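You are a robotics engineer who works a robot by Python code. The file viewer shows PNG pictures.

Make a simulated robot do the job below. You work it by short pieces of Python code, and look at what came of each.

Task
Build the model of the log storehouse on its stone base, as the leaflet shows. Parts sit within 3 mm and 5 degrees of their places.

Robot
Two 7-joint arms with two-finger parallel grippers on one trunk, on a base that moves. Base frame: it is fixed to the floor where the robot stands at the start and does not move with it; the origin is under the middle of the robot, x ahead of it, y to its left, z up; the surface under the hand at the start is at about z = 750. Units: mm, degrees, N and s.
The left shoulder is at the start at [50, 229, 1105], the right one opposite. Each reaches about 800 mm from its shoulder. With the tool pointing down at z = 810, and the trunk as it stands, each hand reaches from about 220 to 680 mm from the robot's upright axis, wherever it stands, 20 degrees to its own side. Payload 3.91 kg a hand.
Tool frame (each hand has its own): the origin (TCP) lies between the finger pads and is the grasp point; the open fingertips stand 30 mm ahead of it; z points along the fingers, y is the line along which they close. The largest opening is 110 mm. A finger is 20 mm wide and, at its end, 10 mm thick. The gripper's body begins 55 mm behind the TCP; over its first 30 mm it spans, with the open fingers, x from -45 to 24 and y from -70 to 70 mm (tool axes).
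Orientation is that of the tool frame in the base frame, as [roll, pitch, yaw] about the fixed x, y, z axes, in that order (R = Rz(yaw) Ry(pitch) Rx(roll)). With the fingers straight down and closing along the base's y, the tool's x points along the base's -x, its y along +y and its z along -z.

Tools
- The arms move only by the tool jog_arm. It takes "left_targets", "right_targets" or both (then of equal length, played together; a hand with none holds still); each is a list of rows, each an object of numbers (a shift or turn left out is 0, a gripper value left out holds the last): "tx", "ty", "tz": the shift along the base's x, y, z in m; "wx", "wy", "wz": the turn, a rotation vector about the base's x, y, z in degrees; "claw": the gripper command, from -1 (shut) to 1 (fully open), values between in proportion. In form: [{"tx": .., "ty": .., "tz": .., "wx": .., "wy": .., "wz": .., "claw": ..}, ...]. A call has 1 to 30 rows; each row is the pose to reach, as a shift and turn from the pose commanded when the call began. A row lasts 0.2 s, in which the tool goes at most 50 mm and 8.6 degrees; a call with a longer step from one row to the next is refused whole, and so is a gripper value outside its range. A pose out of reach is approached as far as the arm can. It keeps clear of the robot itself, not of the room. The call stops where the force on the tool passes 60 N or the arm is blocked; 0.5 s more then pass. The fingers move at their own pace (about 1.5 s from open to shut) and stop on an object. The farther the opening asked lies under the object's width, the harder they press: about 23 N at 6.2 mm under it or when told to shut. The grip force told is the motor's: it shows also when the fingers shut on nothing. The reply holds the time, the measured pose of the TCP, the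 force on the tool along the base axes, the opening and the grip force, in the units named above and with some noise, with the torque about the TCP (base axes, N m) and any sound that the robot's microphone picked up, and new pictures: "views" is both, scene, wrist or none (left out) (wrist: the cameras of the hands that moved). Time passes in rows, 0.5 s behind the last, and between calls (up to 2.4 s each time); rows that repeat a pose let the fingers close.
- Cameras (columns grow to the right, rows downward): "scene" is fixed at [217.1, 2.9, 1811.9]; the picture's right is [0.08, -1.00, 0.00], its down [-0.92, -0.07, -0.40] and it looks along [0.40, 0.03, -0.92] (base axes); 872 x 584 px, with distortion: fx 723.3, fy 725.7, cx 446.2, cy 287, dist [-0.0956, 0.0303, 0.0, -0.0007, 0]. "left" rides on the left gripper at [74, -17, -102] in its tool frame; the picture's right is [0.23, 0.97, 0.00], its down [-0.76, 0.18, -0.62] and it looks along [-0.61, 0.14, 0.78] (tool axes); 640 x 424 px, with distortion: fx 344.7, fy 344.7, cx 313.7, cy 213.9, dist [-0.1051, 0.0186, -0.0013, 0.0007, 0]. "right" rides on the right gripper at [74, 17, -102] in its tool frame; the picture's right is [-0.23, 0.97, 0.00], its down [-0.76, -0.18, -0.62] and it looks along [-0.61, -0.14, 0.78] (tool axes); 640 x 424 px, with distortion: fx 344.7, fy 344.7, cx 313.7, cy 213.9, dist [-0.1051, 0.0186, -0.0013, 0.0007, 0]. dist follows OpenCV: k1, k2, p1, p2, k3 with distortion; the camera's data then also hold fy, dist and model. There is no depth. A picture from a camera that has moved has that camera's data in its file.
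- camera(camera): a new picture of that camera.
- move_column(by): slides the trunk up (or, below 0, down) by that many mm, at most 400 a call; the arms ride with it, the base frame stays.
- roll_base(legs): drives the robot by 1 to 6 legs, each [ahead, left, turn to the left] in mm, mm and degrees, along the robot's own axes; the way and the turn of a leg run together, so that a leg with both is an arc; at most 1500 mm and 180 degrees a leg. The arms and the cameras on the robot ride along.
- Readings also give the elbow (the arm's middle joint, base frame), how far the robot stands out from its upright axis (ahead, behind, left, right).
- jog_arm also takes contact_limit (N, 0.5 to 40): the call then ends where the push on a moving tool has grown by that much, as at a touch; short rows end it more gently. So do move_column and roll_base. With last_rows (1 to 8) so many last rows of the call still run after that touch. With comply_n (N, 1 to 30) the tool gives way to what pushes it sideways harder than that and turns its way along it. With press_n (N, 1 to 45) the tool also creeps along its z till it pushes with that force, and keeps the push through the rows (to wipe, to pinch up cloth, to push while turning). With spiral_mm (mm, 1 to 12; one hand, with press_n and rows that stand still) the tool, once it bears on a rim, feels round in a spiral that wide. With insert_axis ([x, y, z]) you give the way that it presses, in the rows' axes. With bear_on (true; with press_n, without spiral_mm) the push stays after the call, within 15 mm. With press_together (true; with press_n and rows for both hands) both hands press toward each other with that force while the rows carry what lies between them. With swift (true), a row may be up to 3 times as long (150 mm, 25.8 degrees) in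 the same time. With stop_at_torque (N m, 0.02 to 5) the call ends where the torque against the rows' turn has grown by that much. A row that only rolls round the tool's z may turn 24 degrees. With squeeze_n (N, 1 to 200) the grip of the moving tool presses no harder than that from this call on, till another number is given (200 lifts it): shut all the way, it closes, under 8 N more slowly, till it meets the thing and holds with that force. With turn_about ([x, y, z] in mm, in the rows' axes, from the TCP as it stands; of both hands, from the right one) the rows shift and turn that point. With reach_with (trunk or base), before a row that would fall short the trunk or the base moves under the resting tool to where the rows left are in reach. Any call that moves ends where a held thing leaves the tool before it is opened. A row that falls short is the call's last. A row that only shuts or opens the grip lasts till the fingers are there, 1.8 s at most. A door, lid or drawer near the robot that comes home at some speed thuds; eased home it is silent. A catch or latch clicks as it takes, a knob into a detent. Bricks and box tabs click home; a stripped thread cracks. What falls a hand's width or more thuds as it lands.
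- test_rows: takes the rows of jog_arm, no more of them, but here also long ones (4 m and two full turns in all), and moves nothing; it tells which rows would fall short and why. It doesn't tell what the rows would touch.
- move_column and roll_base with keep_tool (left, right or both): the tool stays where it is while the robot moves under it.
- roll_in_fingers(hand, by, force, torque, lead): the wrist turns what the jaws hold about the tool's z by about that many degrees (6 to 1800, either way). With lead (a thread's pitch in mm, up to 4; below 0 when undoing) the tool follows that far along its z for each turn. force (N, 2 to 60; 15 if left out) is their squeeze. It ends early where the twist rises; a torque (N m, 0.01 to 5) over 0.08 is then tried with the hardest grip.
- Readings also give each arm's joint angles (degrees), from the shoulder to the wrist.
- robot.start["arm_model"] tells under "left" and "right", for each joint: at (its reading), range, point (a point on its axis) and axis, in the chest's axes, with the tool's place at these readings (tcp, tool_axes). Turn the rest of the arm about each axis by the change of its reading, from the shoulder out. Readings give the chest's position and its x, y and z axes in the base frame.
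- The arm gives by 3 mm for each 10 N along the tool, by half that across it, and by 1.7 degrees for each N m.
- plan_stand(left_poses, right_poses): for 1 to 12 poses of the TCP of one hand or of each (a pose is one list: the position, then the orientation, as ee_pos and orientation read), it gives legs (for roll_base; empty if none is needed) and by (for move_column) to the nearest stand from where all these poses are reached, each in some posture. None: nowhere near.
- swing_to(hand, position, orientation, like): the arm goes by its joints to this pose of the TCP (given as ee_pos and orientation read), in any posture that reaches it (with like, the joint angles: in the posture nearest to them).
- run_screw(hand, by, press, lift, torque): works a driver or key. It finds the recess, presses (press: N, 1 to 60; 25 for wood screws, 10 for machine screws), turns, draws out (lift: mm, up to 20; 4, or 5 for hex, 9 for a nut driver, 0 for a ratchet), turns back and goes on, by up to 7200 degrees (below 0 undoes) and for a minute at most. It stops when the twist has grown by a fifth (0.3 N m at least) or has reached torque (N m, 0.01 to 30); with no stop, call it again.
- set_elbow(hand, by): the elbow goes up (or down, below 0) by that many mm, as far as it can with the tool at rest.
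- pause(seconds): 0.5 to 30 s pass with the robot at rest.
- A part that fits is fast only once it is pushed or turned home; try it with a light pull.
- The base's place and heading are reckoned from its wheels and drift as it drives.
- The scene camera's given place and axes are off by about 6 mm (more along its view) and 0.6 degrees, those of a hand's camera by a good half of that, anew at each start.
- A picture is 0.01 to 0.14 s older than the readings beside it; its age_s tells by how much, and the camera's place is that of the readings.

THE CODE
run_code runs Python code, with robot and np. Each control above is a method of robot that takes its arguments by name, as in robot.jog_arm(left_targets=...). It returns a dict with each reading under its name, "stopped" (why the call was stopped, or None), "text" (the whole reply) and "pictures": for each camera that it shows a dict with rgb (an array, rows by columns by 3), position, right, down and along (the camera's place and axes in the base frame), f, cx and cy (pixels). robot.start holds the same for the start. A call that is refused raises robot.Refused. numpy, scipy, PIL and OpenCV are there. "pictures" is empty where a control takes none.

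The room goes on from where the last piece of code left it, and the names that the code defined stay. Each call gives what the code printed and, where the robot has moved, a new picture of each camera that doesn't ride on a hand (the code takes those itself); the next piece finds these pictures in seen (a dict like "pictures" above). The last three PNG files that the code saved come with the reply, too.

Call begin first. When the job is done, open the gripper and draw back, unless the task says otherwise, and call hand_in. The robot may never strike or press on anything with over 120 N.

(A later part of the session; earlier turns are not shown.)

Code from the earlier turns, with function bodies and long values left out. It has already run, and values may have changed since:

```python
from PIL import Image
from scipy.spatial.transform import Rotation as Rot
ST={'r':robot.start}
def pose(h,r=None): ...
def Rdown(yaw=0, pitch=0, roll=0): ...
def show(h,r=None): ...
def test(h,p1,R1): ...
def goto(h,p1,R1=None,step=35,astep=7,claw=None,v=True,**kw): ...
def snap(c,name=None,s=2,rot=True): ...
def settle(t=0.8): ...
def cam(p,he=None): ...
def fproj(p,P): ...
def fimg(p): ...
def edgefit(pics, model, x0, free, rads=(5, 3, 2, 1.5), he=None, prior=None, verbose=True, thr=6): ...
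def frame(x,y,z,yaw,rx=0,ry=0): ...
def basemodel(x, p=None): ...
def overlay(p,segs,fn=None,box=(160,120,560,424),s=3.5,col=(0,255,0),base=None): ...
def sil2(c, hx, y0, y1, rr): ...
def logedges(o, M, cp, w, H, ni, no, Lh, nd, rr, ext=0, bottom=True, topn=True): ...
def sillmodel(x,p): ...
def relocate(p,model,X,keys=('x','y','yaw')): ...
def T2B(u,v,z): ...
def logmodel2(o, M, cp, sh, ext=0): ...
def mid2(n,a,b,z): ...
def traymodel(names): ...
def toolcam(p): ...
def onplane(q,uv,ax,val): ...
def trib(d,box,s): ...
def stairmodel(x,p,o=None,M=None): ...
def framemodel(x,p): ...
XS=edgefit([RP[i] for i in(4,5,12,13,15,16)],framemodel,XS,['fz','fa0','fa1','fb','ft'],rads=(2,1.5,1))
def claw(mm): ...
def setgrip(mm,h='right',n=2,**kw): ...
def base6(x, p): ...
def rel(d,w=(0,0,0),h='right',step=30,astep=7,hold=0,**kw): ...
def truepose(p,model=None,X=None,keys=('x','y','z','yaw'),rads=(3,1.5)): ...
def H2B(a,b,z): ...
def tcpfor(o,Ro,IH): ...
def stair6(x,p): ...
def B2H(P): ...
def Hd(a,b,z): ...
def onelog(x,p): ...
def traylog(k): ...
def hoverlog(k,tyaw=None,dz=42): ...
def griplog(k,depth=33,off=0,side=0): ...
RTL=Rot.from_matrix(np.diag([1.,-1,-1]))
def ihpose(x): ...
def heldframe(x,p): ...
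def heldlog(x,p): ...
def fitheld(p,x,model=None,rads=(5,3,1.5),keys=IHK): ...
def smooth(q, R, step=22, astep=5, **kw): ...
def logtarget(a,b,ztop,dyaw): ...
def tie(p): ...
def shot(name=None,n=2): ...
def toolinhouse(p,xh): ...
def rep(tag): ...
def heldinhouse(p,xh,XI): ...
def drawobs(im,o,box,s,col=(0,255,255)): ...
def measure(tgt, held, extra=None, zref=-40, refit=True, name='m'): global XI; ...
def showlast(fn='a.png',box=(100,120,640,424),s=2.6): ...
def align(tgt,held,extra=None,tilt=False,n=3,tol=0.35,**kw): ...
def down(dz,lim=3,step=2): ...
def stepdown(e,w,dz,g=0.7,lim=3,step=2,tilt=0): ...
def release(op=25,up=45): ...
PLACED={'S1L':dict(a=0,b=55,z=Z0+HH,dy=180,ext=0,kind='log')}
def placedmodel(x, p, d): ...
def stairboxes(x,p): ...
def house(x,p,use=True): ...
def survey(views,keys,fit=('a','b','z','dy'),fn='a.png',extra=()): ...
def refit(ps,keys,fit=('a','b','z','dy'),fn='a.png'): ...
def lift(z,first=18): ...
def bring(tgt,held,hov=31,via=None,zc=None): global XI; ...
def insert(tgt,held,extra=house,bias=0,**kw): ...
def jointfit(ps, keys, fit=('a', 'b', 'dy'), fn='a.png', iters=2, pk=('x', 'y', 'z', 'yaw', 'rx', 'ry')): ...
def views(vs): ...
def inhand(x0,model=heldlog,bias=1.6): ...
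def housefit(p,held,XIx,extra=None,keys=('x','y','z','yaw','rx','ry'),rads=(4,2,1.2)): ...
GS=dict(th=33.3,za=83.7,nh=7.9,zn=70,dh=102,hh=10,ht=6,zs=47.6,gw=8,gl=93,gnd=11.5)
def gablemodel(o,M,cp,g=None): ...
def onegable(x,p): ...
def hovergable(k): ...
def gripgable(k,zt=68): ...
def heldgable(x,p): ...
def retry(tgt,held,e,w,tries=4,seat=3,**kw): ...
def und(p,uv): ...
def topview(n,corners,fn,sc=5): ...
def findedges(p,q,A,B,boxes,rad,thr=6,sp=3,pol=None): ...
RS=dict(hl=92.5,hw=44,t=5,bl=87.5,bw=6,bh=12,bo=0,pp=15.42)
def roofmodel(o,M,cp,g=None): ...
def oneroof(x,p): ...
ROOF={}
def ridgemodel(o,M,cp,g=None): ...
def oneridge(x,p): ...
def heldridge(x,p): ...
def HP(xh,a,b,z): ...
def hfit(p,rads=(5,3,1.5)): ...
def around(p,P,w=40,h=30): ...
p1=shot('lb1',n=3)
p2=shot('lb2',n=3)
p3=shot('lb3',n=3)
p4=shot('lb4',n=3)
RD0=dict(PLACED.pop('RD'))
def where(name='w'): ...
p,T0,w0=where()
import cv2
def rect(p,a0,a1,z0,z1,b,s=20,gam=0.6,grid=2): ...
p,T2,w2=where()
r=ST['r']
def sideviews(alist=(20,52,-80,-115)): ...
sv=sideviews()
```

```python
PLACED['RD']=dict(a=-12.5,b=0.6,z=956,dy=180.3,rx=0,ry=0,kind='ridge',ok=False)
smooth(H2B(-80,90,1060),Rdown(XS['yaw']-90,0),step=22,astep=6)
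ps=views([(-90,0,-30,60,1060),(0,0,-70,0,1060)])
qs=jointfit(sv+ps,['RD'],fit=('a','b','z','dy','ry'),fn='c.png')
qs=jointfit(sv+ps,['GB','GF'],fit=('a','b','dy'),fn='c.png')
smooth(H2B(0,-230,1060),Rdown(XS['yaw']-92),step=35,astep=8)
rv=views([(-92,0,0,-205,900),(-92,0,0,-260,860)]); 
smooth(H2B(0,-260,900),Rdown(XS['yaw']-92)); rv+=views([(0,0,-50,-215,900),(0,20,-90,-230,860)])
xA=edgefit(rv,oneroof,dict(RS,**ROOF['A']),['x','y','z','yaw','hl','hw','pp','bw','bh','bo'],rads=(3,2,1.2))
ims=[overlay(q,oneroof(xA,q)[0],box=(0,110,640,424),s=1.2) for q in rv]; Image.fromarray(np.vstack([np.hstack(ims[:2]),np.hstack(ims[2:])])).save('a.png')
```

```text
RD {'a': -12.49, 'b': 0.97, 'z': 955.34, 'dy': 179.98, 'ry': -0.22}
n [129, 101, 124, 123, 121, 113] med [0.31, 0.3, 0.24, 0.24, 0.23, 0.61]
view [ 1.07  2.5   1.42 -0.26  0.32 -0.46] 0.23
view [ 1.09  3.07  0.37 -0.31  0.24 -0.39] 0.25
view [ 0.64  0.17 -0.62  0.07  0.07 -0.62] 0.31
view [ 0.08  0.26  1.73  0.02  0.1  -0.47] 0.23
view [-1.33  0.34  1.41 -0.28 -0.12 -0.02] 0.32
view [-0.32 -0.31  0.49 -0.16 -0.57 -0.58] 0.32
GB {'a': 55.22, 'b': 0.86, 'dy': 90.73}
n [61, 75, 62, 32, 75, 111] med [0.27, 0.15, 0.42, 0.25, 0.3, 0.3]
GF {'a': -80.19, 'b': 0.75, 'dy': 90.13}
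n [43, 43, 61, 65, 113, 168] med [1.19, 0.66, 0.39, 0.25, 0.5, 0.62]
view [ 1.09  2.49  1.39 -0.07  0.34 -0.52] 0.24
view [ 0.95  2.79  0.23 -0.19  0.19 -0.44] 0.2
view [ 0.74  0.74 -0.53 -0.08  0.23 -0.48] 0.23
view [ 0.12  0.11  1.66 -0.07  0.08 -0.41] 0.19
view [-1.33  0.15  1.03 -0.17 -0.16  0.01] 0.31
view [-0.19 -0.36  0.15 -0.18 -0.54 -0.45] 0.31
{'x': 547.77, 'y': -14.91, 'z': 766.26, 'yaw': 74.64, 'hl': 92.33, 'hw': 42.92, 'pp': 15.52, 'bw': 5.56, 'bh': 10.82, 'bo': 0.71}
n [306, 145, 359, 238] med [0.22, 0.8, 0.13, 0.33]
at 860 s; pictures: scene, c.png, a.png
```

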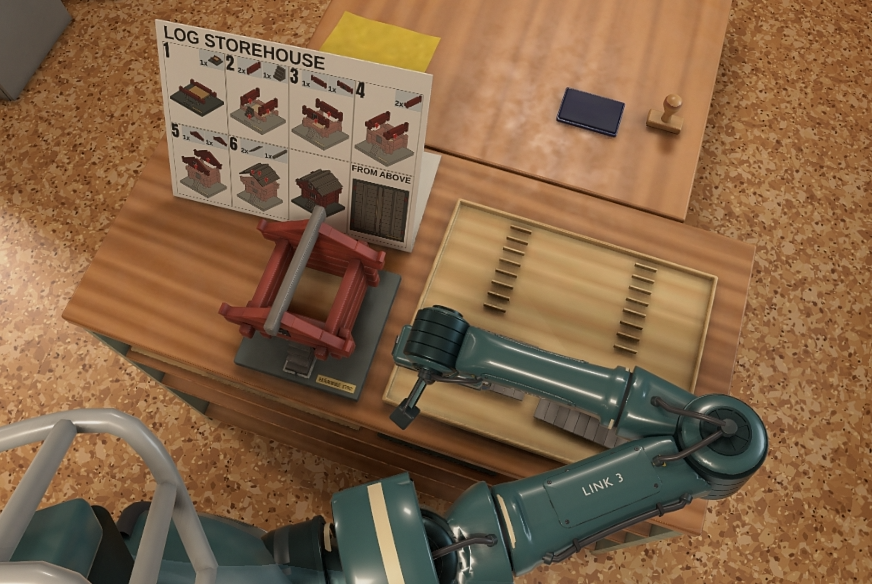

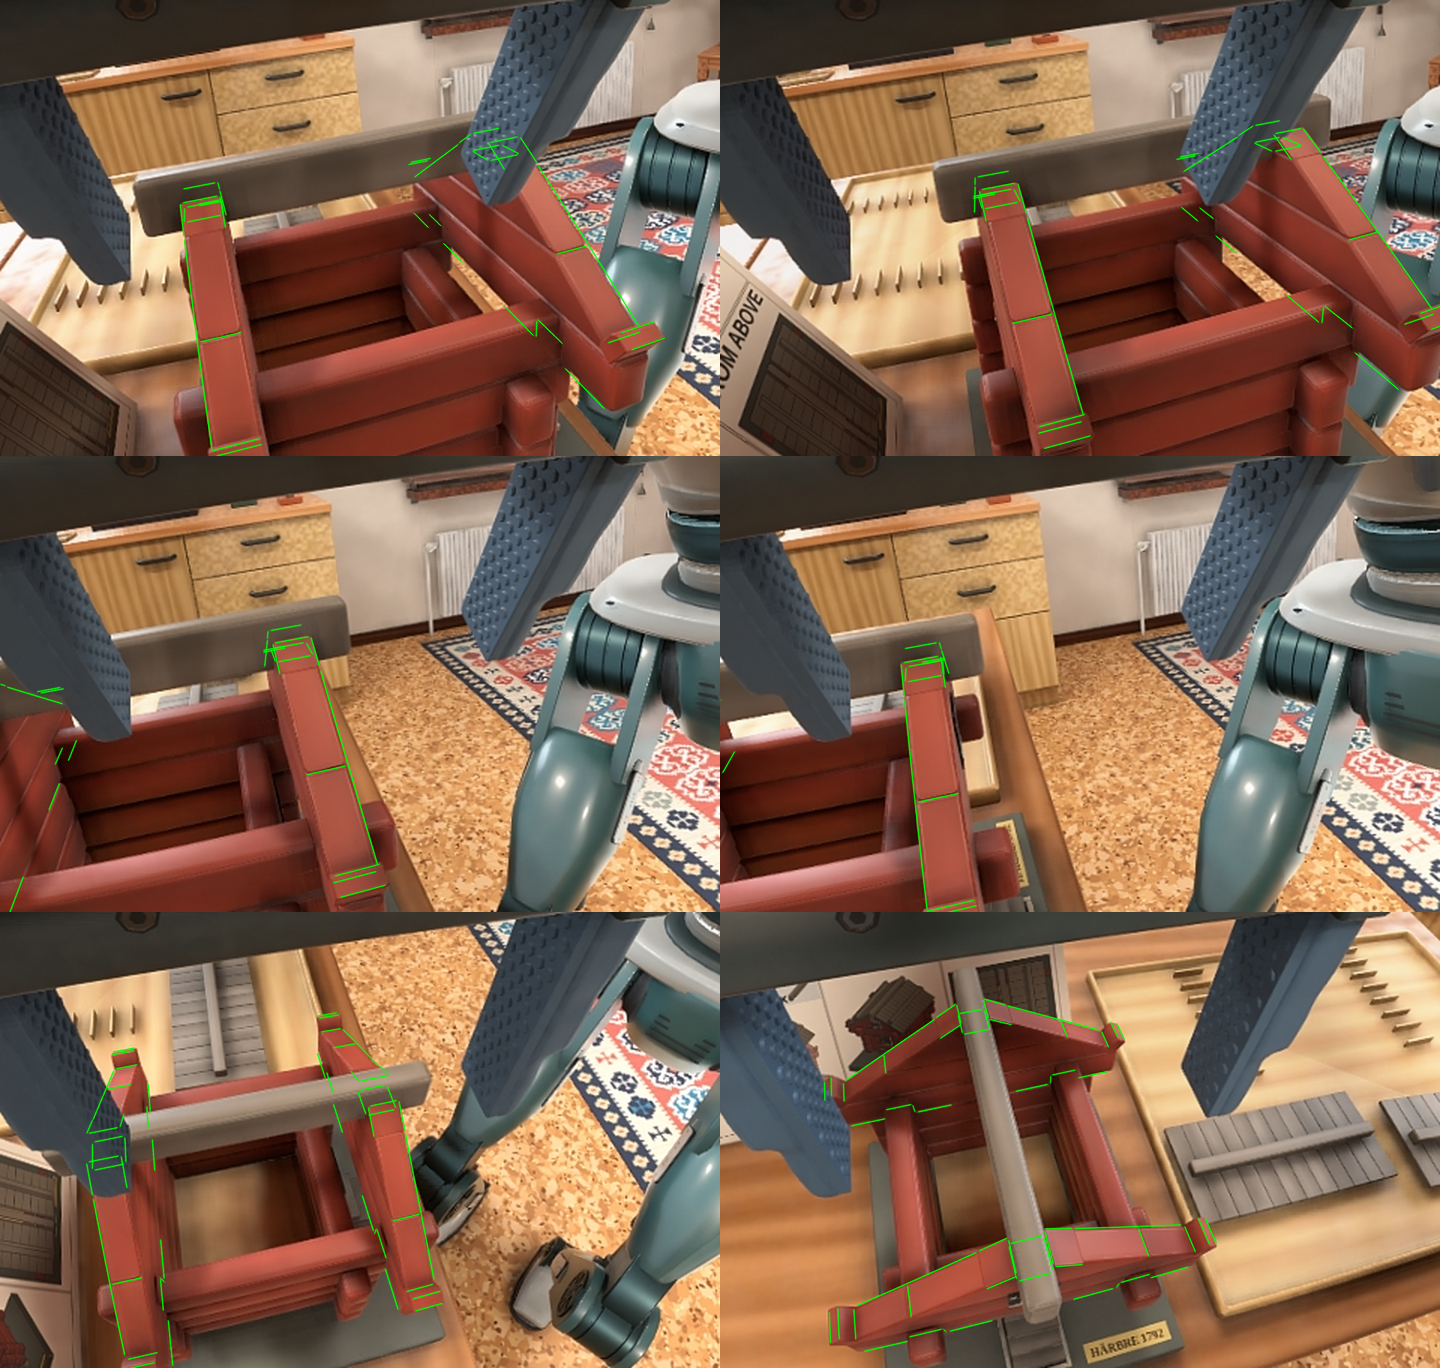

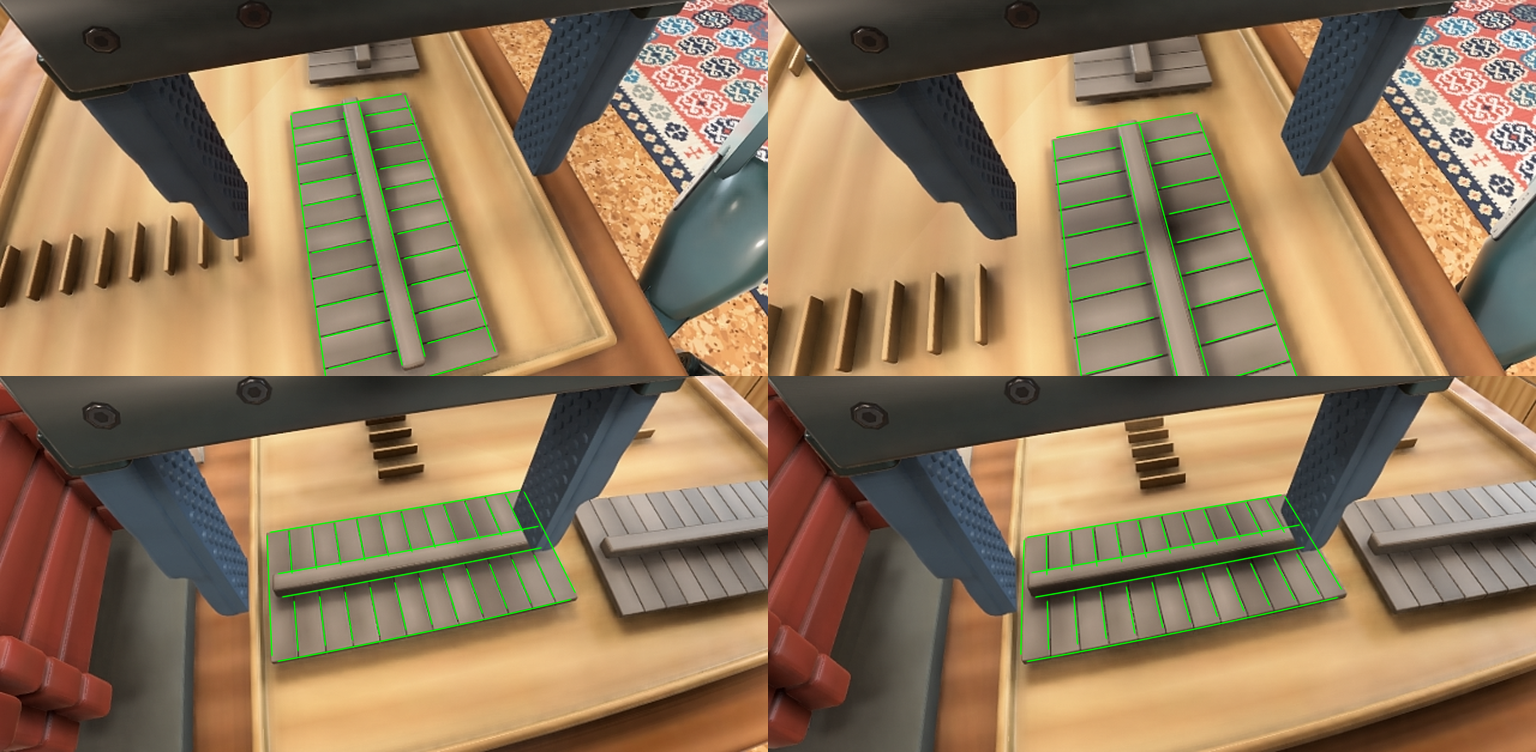

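```python
def zoom(p,box,s,gam=0.7):
    a=p['rgb'][::-1,::-1]; im=Image.fromarray((255*(a/255.)**gam).astype(np.uint8)).crop(box); return np.array(im.resize((int(im.width*s),int(im.height*s)),Image.LANCZOS))
Image.fromarray(zoom(rv[1],(240,140,400,230),8)).save('a.png')
Image.fromarray(zoom(rv[3],(200,190,520,370),4.5)).save('b.png')
print(RTL.as_matrix())
```

```text
[[ 1.  0.  0.]
 [ 0. -1.  0.]
 [ 0.  0. -1.]]
at 860 s; pictures: a.png, b.png
```

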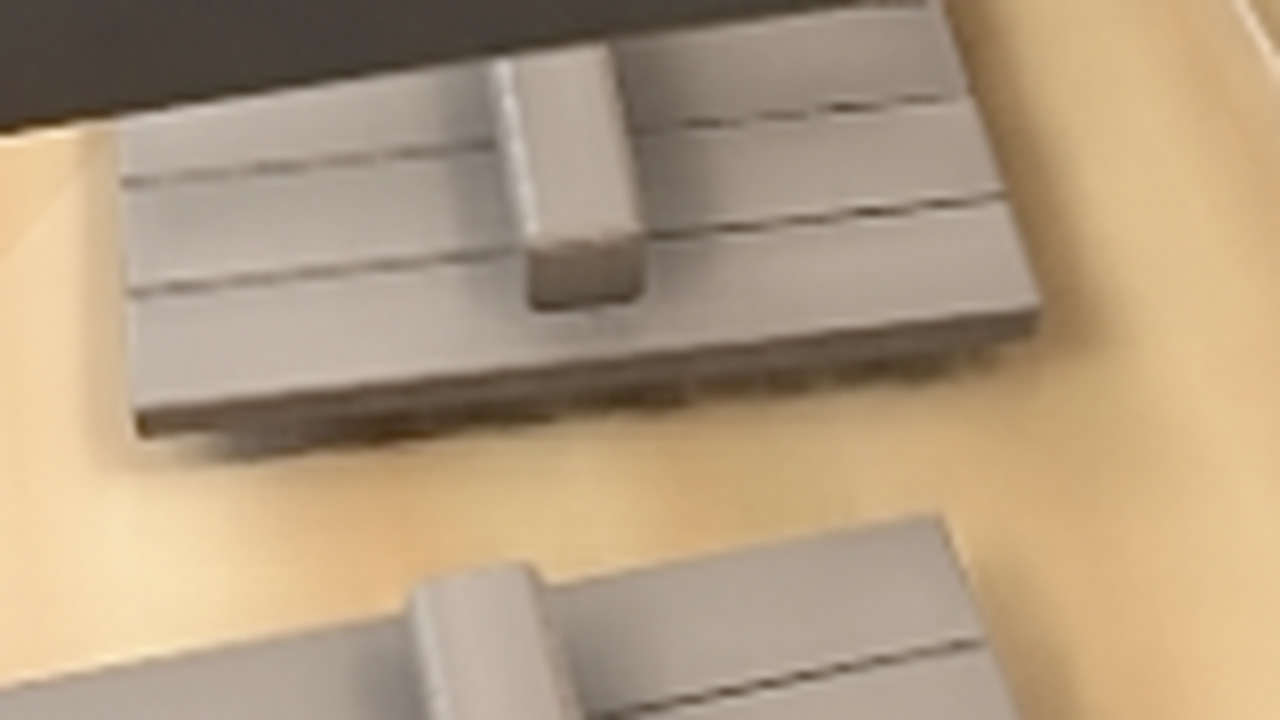

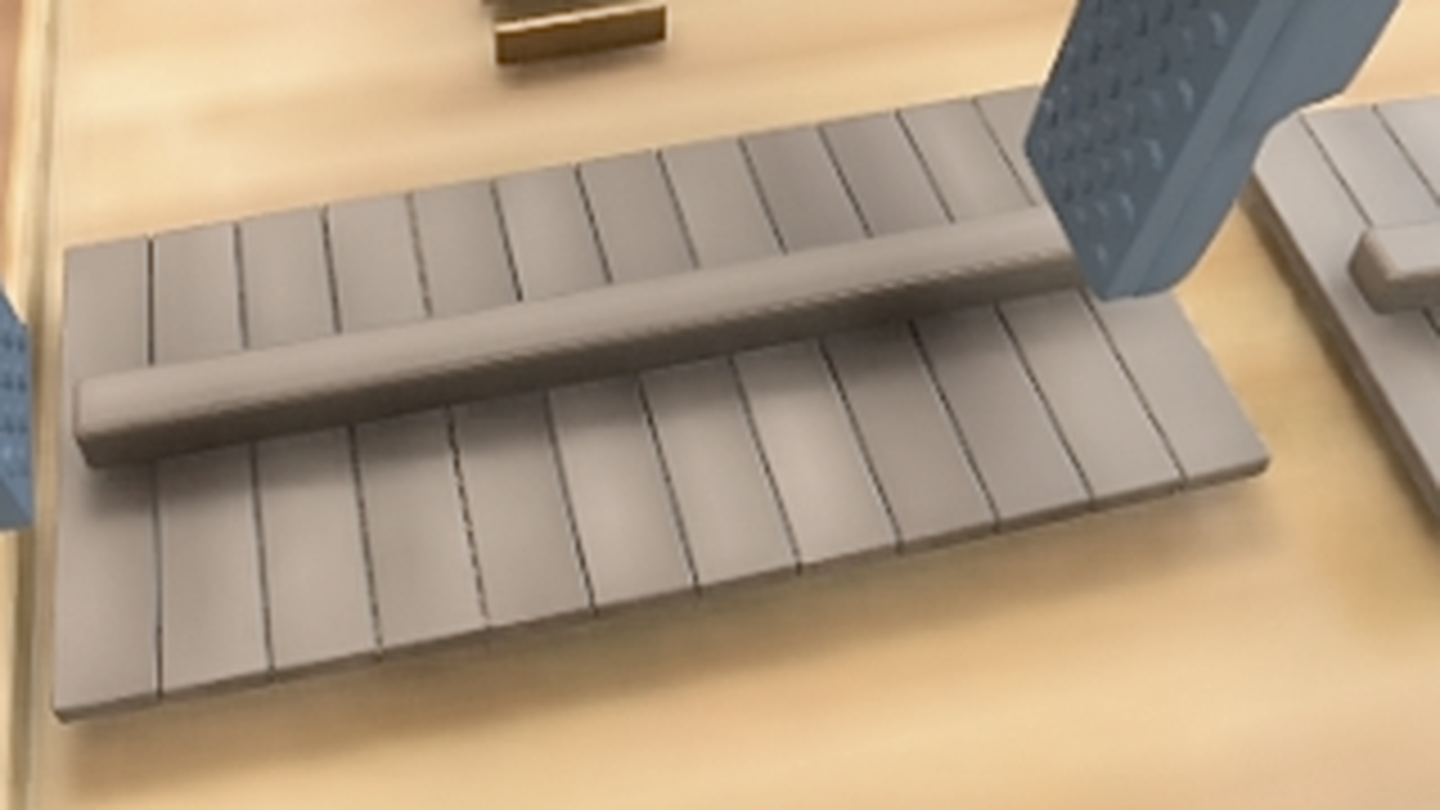

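```python
RS.update(hl=92.4,hw=43.2,pp=15.42,bw=5.6,bh=11.5,bo=0)
def heldroof(x,p):
    o,M=heldframe(x,p); return roofmodel(o,M,cam(p)['position'])
def roofgrasp(x,z,off=32):
    o,M=frame(x['x'],x['y'],x['z'],x['yaw']); q=o+M@np.array([off,0,0]); q[2]=z; return q,Rdown(x['yaw']-180)
xA={k:xA[k] for k in('x','y','z','yaw')}; xA['z']=766.8
smooth(H2B(-60,-240,900),Rdown(XS['yaw'],0),step=25,astep=6); setgrip(26)
q,R=roofgrasp(xA,900); print(B2H(q)); smooth(H2B(-10,-250,900),R,step=25,astep=8); smooth(q,R)
q,R=roofgrasp(xA,822); smooth(q,R,step=12)
p=shot('ra'); x=edgefit([p],oneroof,xA,['x','y','z','yaw'],rads=(3,2,1.2)); overlay(p,oneroof(x,p)[0],'a.png',box=(100,120,640,424),s=2.4)
o,M=frame(x['x'],x['y'],x['z'],x['yaw']); P,Rr=p['tcp']; print('tcp in board',(P-o)@M,(Rr*Rdown(x['yaw']-180).inv()).as_rotvec(degrees=True))
```

```text
[   1.4  -210.42  900.  ]
{'x': 548.22, 'y': -14.56, 'z': 766.86, 'yaw': 74.65}
n [205] med [0.24]
tcp in board [30.09 -0.16 55.44] [-0.09  0.13 -0.33]
at 872 s; pictures: scene, a.png
```

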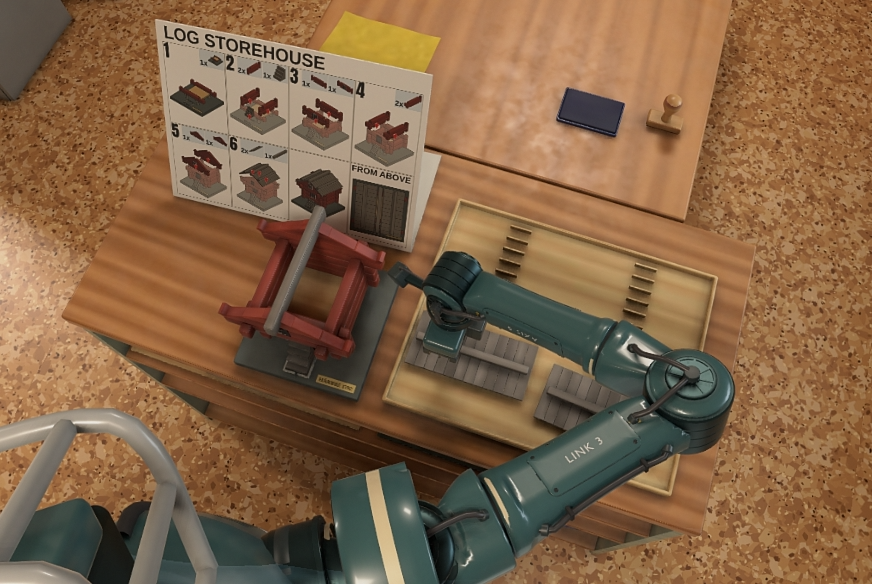

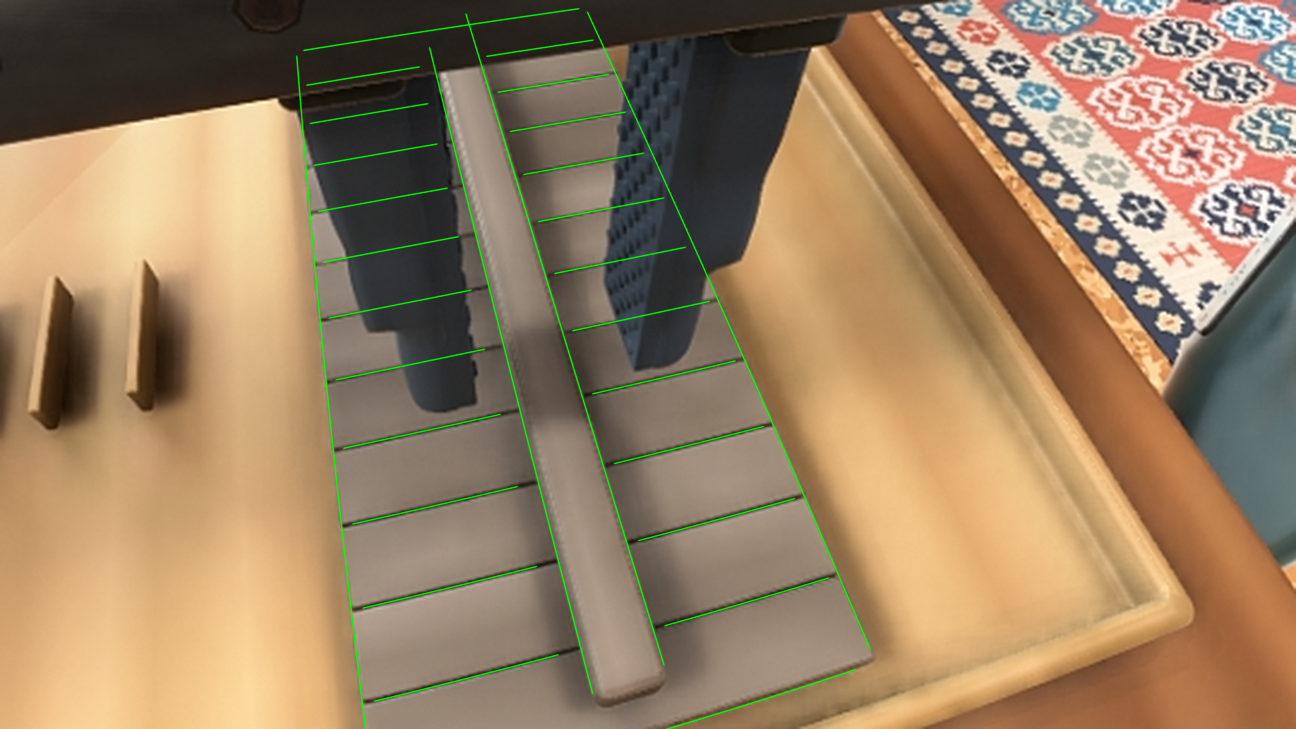

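```python
def tcpinboard(x0):
    p=shot('ra'); x=edgefit([p],oneroof,x0,['x','y','z','yaw'],rads=(3,2,1.2),verbose=False); o,M=frame(x['x'],x['y'],x['z'],x['yaw']); P,Rr=p['tcp']
    t=(P-o)@M; w=(Rr*Rdown(x['yaw']-180).inv()).as_rotvec(degrees=True); print('tcp in board',t,w,'z',round(x['z'],2),'med',np.median(np.abs(edgefit.rs[0])).round(2)); return p,x,t,w,M
r=rel(M@np.array([2,0.15,-23.5]),(0,0,0.3),step=3,contact_limit=3); print(r['stopped']); settle()
p,x,t,w,M=tcpinboard(x)
if abs(t[1])<1.5 and 30<t[2]<33.5:
    setgrip(16); setgrip(0); settle(0.5); show('right')
    r=rel((0,0,25),step=4); settle(); show('right')
    XI=dict(ix=-t[0],iy=0,iz=t[2],iyaw=0,irx=0,iry=0); p=shot('ih'); XI=edgefit([p],heldroof,XI,['ix','iy','iz','iyaw','irx','iry'],rads=(3,2,1.2),prior={'irx':1,'iry':1})
    overlay(p,heldroof(XI,p)[0],'a.png',box=(100,120,640,424),s=2.4); ph0=p
```

```text
None
tcp in board [32.61 -0.22 32.25] [-0.07  0.12  0.14] z 767.93 med 0.18
right pos [557.1, 18.6, 800.5] ori [-179.9, 0.1, 74.8] F [-0.1, 0.4, -0.2] T [0.02, -0.02, -0.02] open 10.8 grip 23.1 stop None t 876.6
right pos [556.8, 18.0, 824.8] ori [-179.9, 0.1, 74.8] F [0.2, 0.4, -0.5] T [0.04, 0.04, 0.0] open 10.8 grip 23.1 stop None t 879.2
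{'ix': -32.5, 'iy': 0.81, 'iz': 32.38, 'iyaw': -0.7, 'irx': 0.06, 'iry': -0.21}
n [176] med [0.15]
at 879 s; pictures: scene, a.png
```

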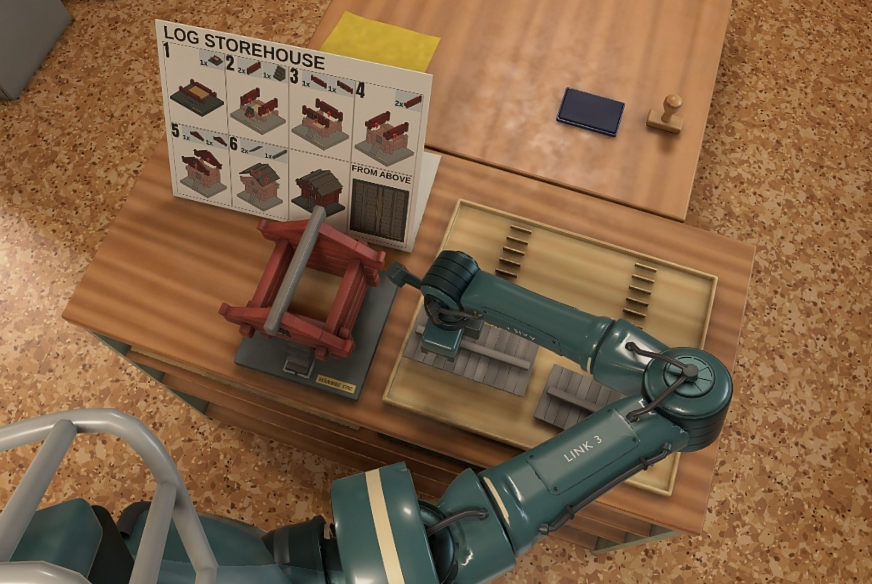

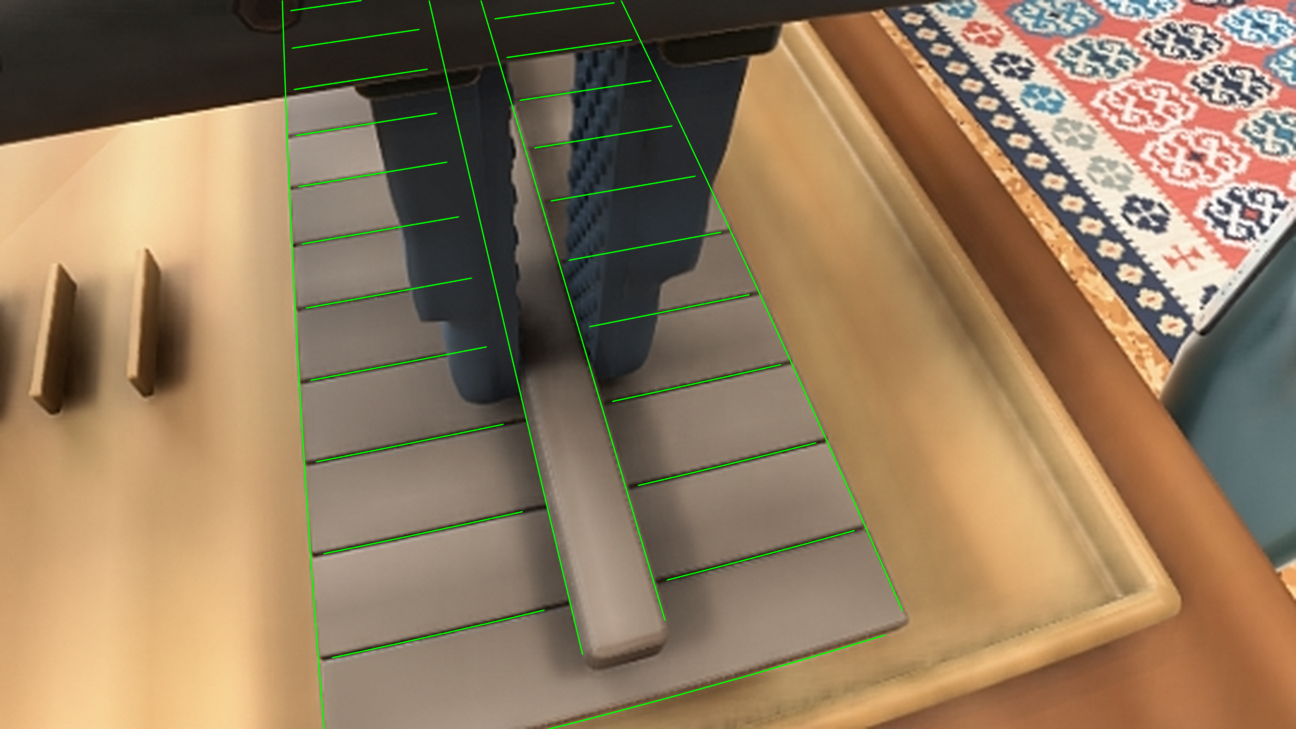

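```python
IH6=['ix','iy','iz','iyaw','irx','iry']
def ihfit(name='ih',verbose=True):
    p=shot(name); x=edgefit([p],heldroof,XI,IH6,rads=(2.5,1.2),prior={'irx':1,'iry':1},verbose=verbose); return p,x
robot.pause(seconds=3); p,x=ihfit()
P,R=pose('right'); smooth([P[0]-4,P[1]-15,1080],R,step=14); p,x=ihfit()
show('left')
for yaw,pitch,a,b,z in [(-90,70,-60,260,950),(-70,70,-140,260,950),(-50,70,-200,220,950),(-70,60,-140,260,900)]:
    print(yaw,pitch,test('left',H2B(a,b,z),Rdown(XS['yaw']+yaw,pitch))[:300])
```

```text
{'ix': -32.48, 'iy': 0.83, 'iz': 32.37, 'iyaw': -0.66, 'irx': 0.07, 'iry': -0.25}
n [178] med [0.16]
{'ix': -32.33, 'iy': 0.75, 'iz': 31.91, 'iyaw': -0.68, 'irx': 0.61, 'iry': -0.33}
n [178] med [0.21]
left pos [250.0, 652.8, 1030.1] ori [179.8, 0.0, -160.2] F [-0.3, 0.7, -0.3] T [-0.01, 0.0, -0.01] open 110.2 grip 0.1 stop None t 888.4
-90 70 left hand would fall short: row 7, 8, 9, 10, 11, 12, 13, 14, 15, 16, 17 (row 7: joint 7 at its end (1 is at the shoulder); short by 4.0 mm and 2.0 degrees; another posture of the arm reaches the last pose; with reach_with the robot looks for a place from which the rows are in reach)
-70 70 left hand would fall short: row 7, 8, 9, 10, 11, 12, 13, 14, 15 (row 7: joint 7 at its end (1 is at the shoulder); short by 7.0 mm and 3.0 degrees; another posture of the arm reaches the last pose; with reach_with the robot looks for a place from which the rows are in reach)
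-50 70 left hand would fall short: row 8, 9, 10, 11, 12, 13, 14 (row 8: joint 7 at its end (1 is at the shoulder); short by 20.0 mm and 8.0 degrees; another posture of the arm reaches the last pose; with reach_with the robot looks for a place from which the rows are in reach)
-70 60 left hand would fall short: row 7, 8, 9, 10, 11, 12, 13, 14, 15 (row 7: joint 7 at its end (1 is at the shoulder); short by 21.0 mm and 7.0 degrees; another posture of the arm reaches the last pose; with reach_with the robot looks for a place from which the rows are in reach)
at 888 s; pictures: scene
```

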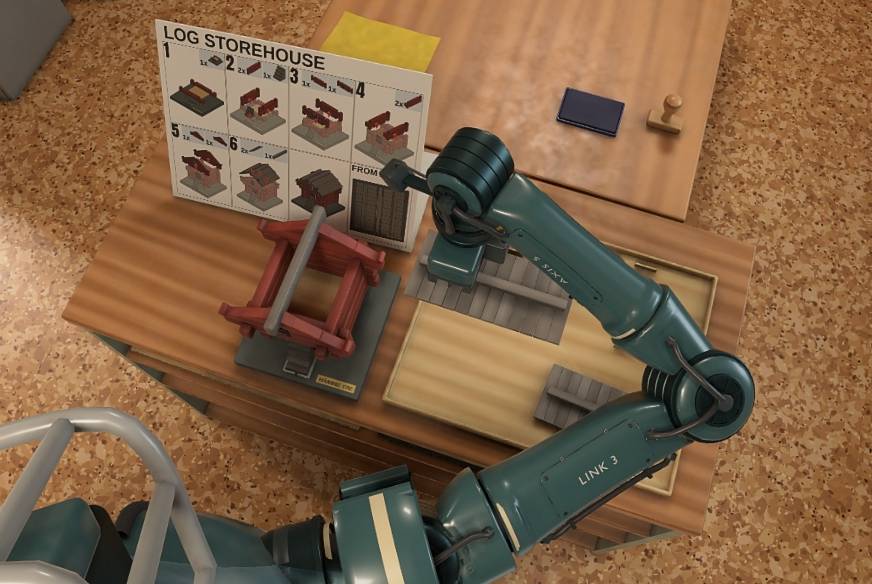

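```python
for yaw,pitch,P in [(-35,65,(380,440,960)),(-20,65,(380,440,960)),(-20,55,(380,420,900)),(-10,65,(380,380,960)),(-30,50,(380,440,880)),(-45,45,(400,480,900))]:
    print(yaw,pitch,P,test('left',np.array(P,float),Rdown(yaw,pitch))[:150])
print(ST['r']['left_joints'] if 'left_joints' in ST['r'] else [k for k in ST['r'] if 'left' in k])
```

```text
-35 65 (380, 440, 960) left hand would fall short: row 3, 4, 5, 6, 7, 8, 9, 10, 11 (row 3: joint 4 at its end (1 is at the shoulder); short by 10.0 mm and 3.0 degrees; the l
-20 65 (380, 440, 960) left hand would fall short: row 3, 4, 5, 6, 7, 8, 9, 10 (row 3: joint 4 at its end (1 is at the shoulder); short by 23.0 mm and 7.0 degrees; the last 
-20 55 (380, 420, 900) left hand would fall short: row 2, 3, 4, 5, 6, 7, 8, 9 (row 2: joint 4 at its end (1 is at the shoulder); short by 7.0 mm and 2.0 degrees; the last po
-10 65 (380, 380, 960) left hand would fall short: row 2, 3, 4, 5, 6, 7, 8, 9 (row 2: joint 4 at its end (1 is at the shoulder); short by 18.0 mm and 4.0 degrees; the last p
-30 50 (380, 440, 880) left hand would fall short: row 3, 4, 5, 6, 7, 8, 9 (row 3: joint 4 at its end (1 is at the shoulder); short by 29.0 mm and 7.0 degrees; the last pose
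-45 45 (400, 480, 900) left hand would fall short: row 5, 6, 7 (row 5: joint 4 at its end (1 is at the shoulder); short by 18.0 mm and 5.0 degrees; another posture of the ar
['left_ee_pos', 'left_orientation', 'left_force', 'left_mean force', 'left_torque', 'left_opening', 'left_finger_force', 'left_joint angles', 'left_elbow', 'trunk travel left (down, up)']
at 888 s; pictures: scene
```

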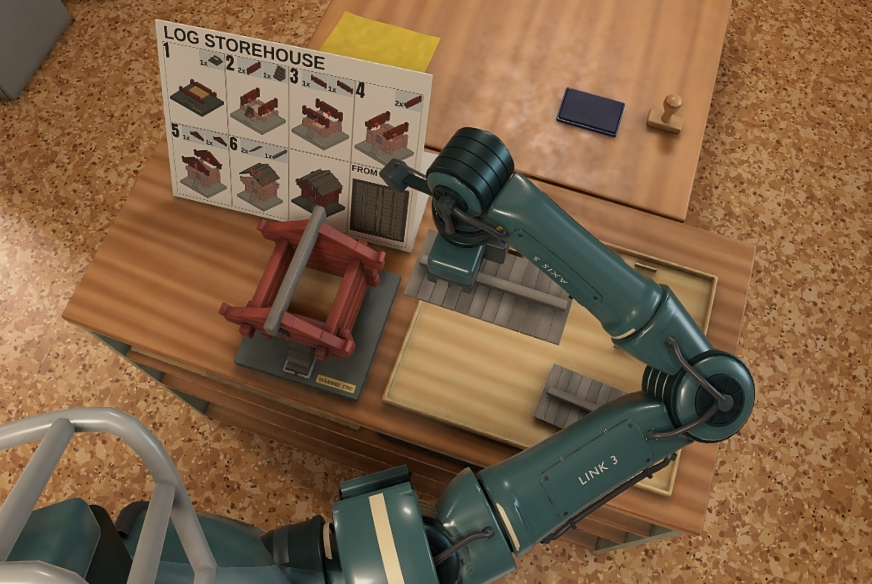

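```python
for yaw,pitch,P in [(-60,50,(540,580,1000)),(-60,40,(540,560,1040)),(-50,55,(540,560,960)),(-70,40,(560,560,1040)),(-45,45,(500,520,1020)),(-45,55,(520,520,980))]:
    print(yaw,pitch,P,test('left',np.array(P,float),Rdown(yaw,pitch))[:120])
def Rslope(sg,ang=None): return Rot.from_rotvec(Hd(-sg*(GS['th'] if ang is None else ang),0,0),degrees=True)*Rdown(XS['yaw'])
for ang in (45,60): print(ang,test('right',H2B(-50,0,1100),Rslope(-1,ang))[:150])
```

```text
-60 50 (540, 580, 1000) left hand would fall short: row 7, 8, 9, 10, 11, 12 (row 7: joint 7 at its end (1 is at the shoulder); short by 22.0 mm 
-60 40 (540, 560, 1040) left hand would fall short: row 7, 8, 9, 10, 11 (row 7: joint 7 at its end (1 is at the shoulder); short by 15.0 mm and 
-50 55 (540, 560, 960) left hand would fall short: row 7, 8, 9, 10, 11 (row 7: joint 7 at its end (1 is at the shoulder); short by 14.0 mm and 
-70 40 (560, 560, 1040) left hand would fall short: row 7, 8, 9, 10, 11, 12, 13 (row 7: joint 7 at its end (1 is at the shoulder); short by 8.0 
-45 45 (500, 520, 1020) left hand would fall short: row 8, 9, 10 (row 8: joint 7 at its end (1 is at the shoulder); short by 7.0 mm and 2.0 degr
-45 55 (520, 520, 980) left hand would fall short: row 9, 10, 11 (row 9: joint 7 at its end (1 is at the shoulder); short by 20.0 mm and 6.0 de
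45 every row is in reach
60 every row is in reach
at 888 s; pictures: scene
```

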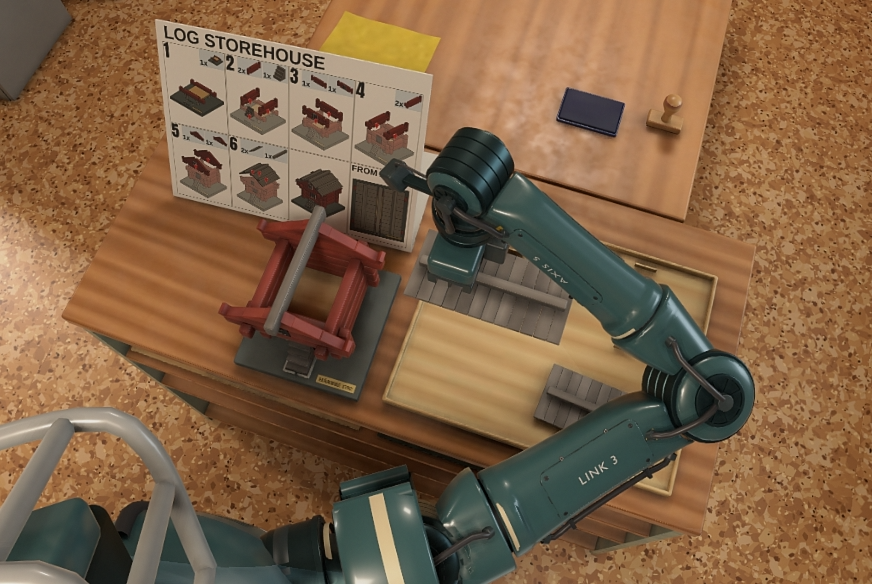

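```python
print(ST['r']['left_joint angles'], [j['range'] for j in robot.start['arm_model']['left']['joints']] if 'joints' in robot.start['arm_model']['left'] else robot.start['arm_model']['left'])
for yaw,pitch,P in [(-30,45,(480,520,1020)),(-20,45,(480,500,1020)),(-10,50,(480,480,1020)),(-30,30,(480,520,1040)),(-50,20,(500,540,1040)),(-70,10,(520,540,1040)),(-90,0,(560,540,1040))]:
    print(yaw,pitch,P,test('left',np.array(P,float),Rdown(yaw,pitch))[:120])
```

```text
[84.6, 92.4, -59.9, 134.8, -72.0, 107.2, -134.8] {'at': [99.11, 34.47, -81.6, 76.46, -85.71, 104.89, -136.82], 'range': [[-66.0, 170.0], [-23.0, 147.0], [-147.0, 147.0], [2.0, 144.0], [-164.0, 164.0], [-115.0, 115.0], [-172.0, 172.0]], 'point': [[50.0, 164.6, 0.0], [50.0, 229.0, 0.0], [125.7, 281.6, 12.1], [312.9, 388.2, 45.1], [394.0, 339.6, 71.3], [537.9, 204.9, 123.7], [538.0, 204.9, 68.7]], 'axis': [[0.0, -1.0, 0.0], [-0.1584, 0.0, 0.9874], [-0.814, -0.566, -0.1306], [0.2383, -0.1204, -0.9637], [-0.7056, 0.6604, -0.257], [0.6833, 0.7301, 0.0002], [-0.0002, -0.0001, 1.0]], 'slides': [False, False, False, False, False, False, False], 'tcp': [538.0, 204.9, -66.3], 'tool_axes': [[-1.0, -0.0014, -0.0002], [-0.0014, 1.0, 0.0001], [0.0002, 0.0001, -1.0]]}
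-30 45 (480, 520, 1020) every row is in reach
-20 45 (480, 500, 1020) every row is in reach
-10 50 (480, 480, 1020) every row is in reach
-30 30 (480, 520, 1040) every row is in reach
-50 20 (500, 540, 1040) left hand would fall short: row 8, 9, 10 (row 8: joint 7 at its end (1 is at the shoulder); short by 12.0 mm and 3.0 deg
-70 10 (520, 540, 1040) left hand would fall short: row 8, 9, 10, 11, 12 (row 8: joint 6, 7 at its end (1 is at the shoulder); short by 22.0 mm 
-90 0 (560, 540, 1040) left hand would fall short: row 7, 8, 9, 10, 11, 12, 13, 14 (row 7: joint 6, 7 at its end (1 is at the shoulder); short
at 888 s; pictures: scene
```

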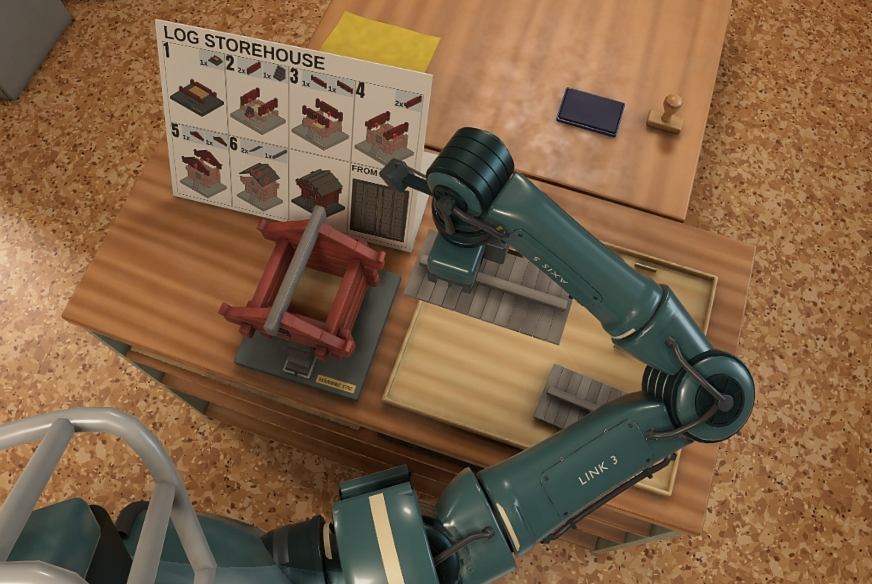

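```python
for dy in (0,15,30):
    R=Rot.from_euler('z',dy,degrees=True)*Rslope(-1,50); print(dy,test('right',H2B(-80,100,1085),R)[:200])
print(ST['r']['right_joint angles'],ST['r']['right_elbow'])
```

```text
0 every row is in reach
15 every row is in reach
30 every row is in reach
[108.3, 80.0, -79.1, 117.7, -72.6, 113.7, -13.2] [406.0, -227.4, 1143.0]
at 888 s; pictures: scene
```

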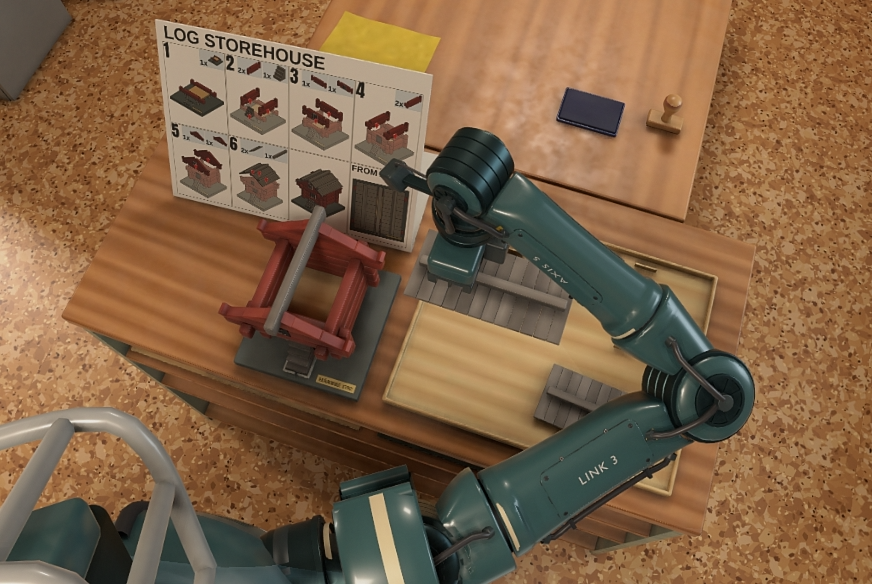

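```python
smooth(H2B(-60,-150,1085),Rdown(XS['yaw']),step=22,astep=5)
R=Rot.from_euler('z',25,degrees=True)*Rslope(-1,50); smooth(H2B(-80,90,1085),R,step=22,astep=5); show('right')
p,x=ihfit()
print(test('left',np.array([470,530,1030.]),Rdown(-30,50))[:100])
goto('left',np.array([470,530,1030.]),Rdown(-30,50),step=25,astep=6); settle()
pL=snap('left','L1'); ph=shot('ih')
```

```text
right pos [546.1, 326.4, 1086.9] ori [129.8, 0.4, -168.5] F [-0.6, 0.6, -0.5] T [0.0, 0.06, 0.02] open 10.8 grip 22.4 stop None t 899.0
{'ix': -32.31, 'iy': 0.8, 'iz': 32.21, 'iyaw': -0.61, 'irx': 0.42, 'iry': -0.45}
n [184] med [0.25]
every row is in reach
left pos [468.4, 529.6, 1028.8] ori [179.9, 49.9, 149.8] F [0.3, 0.4, 0.5] T [-0.02, 0.01, 0.05] open 110.2 grip 0.1 stop None t 901.8
at 903 s; pictures: scene, L1.png
```

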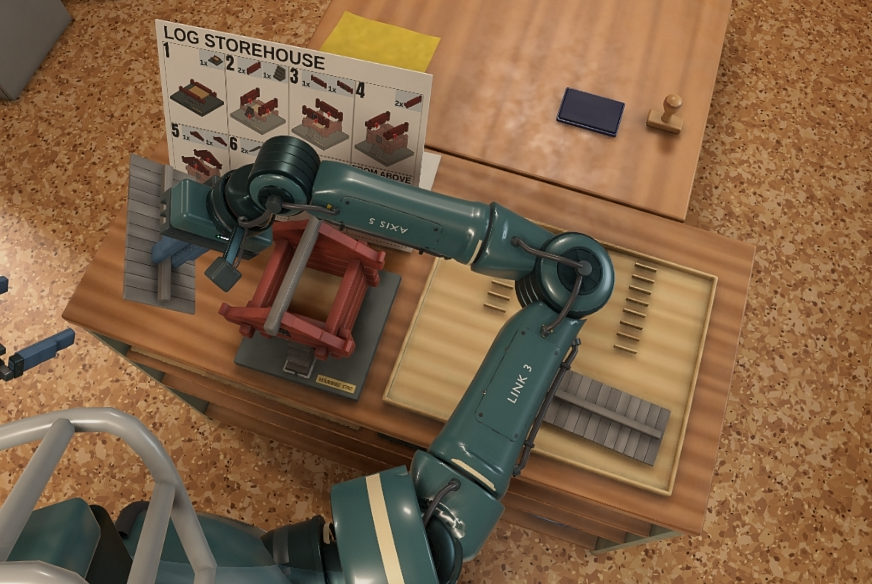

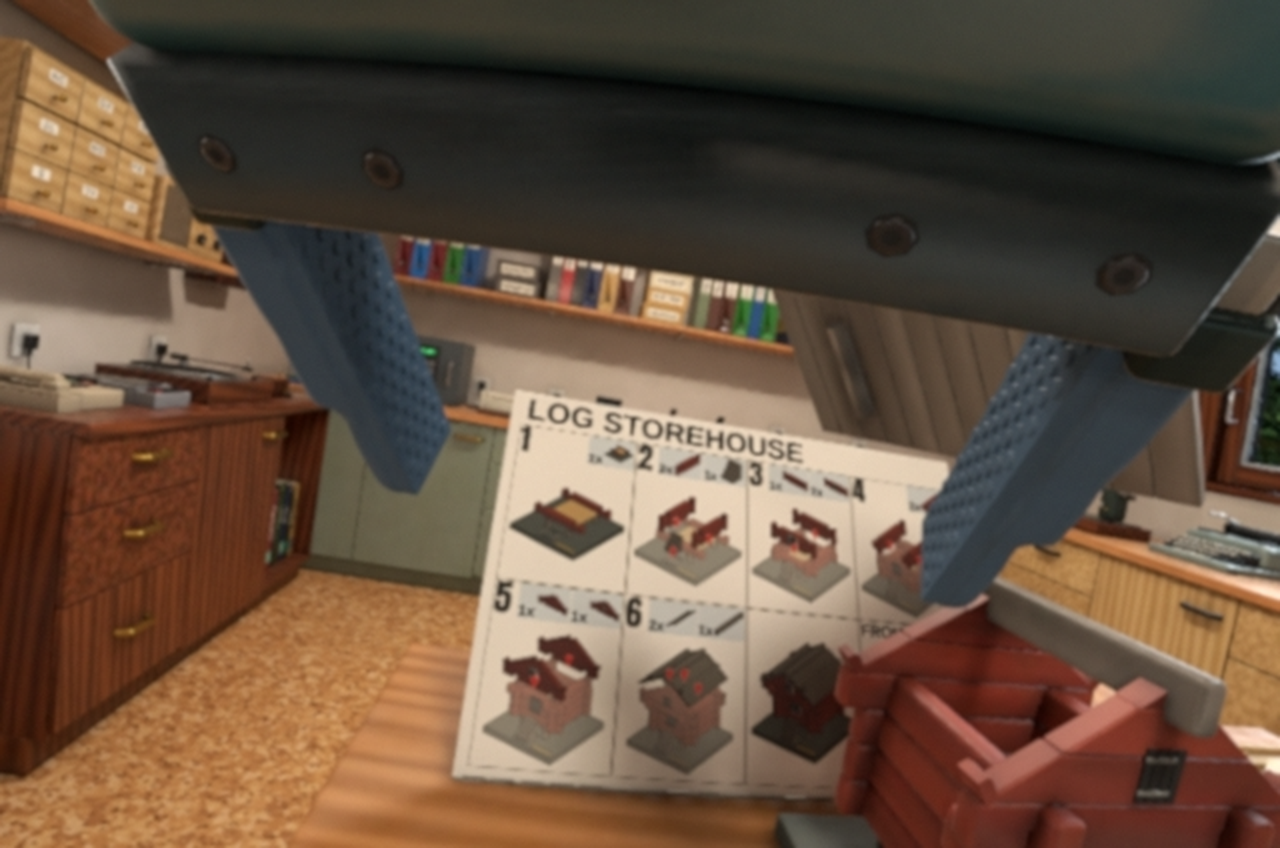

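```python
print(test('left',np.array([470,500,1085.]),Rdown(-33,48))[:100])
goto('left',np.array([470,500,1085.]),Rdown(-33,48),step=15,astep=4); settle()
pL2=snap('left','L2'); ph=shot('ih')
def rectplane(p,o,M,zz,s=6,gam=0.8,usecam=False,ext=(105,55)):
    X,Y=np.meshgrid(np.arange(-ext[0],ext[0],1/s),np.arange(-ext[1],ext[1],1/s)); P=o+np.stack([X,Y,0*X+zz],-1).reshape(-1,3)@M.T
    u=fproj(cam(p) if usecam else p,P).astype(np.float32).reshape(X.shape+(2,)); im=cv2.remap(p['rgb'],u[...,0],u[...,1],cv2.INTER_CUBIC); im=(255*(im/255.)**gam).astype(np.uint8).copy()
    for a in range(-100,101,10):
        x=int((a+ext[0])*s); cv2.line(im,(x,0),(x,12),(0,255,0),1); cv2.putText(im,str(a),(x-14,26),0,0.45,(0,255,0),1)
    for a in range(-50,51,10):
        y=int((a+ext[1])*s); cv2.line(im,(0,y),(12,y),(0,255,0),1); cv2.putText(im,str(a),(14,y+4),0,0.45,(0,255,0),1)
    return im
o,M=heldframe(XI,ph); print((pL2['position']-o)@M)
Image.fromarray(rectplane(pL2,o,M,-5)).save('a.png')
```

```text
every row is in reach
left pos [469.4, 500.5, 1085.5] ori [179.9, 48.0, 147.0] F [-0.2, 0.5, -0.4] T [-0.01, 0.01, -0.01] open 110.2 grip 0.0 stop None t 904.0
[ 173.92 -174.84 -161.62]
at 905 s; pictures: scene, L2.png, a.png
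```

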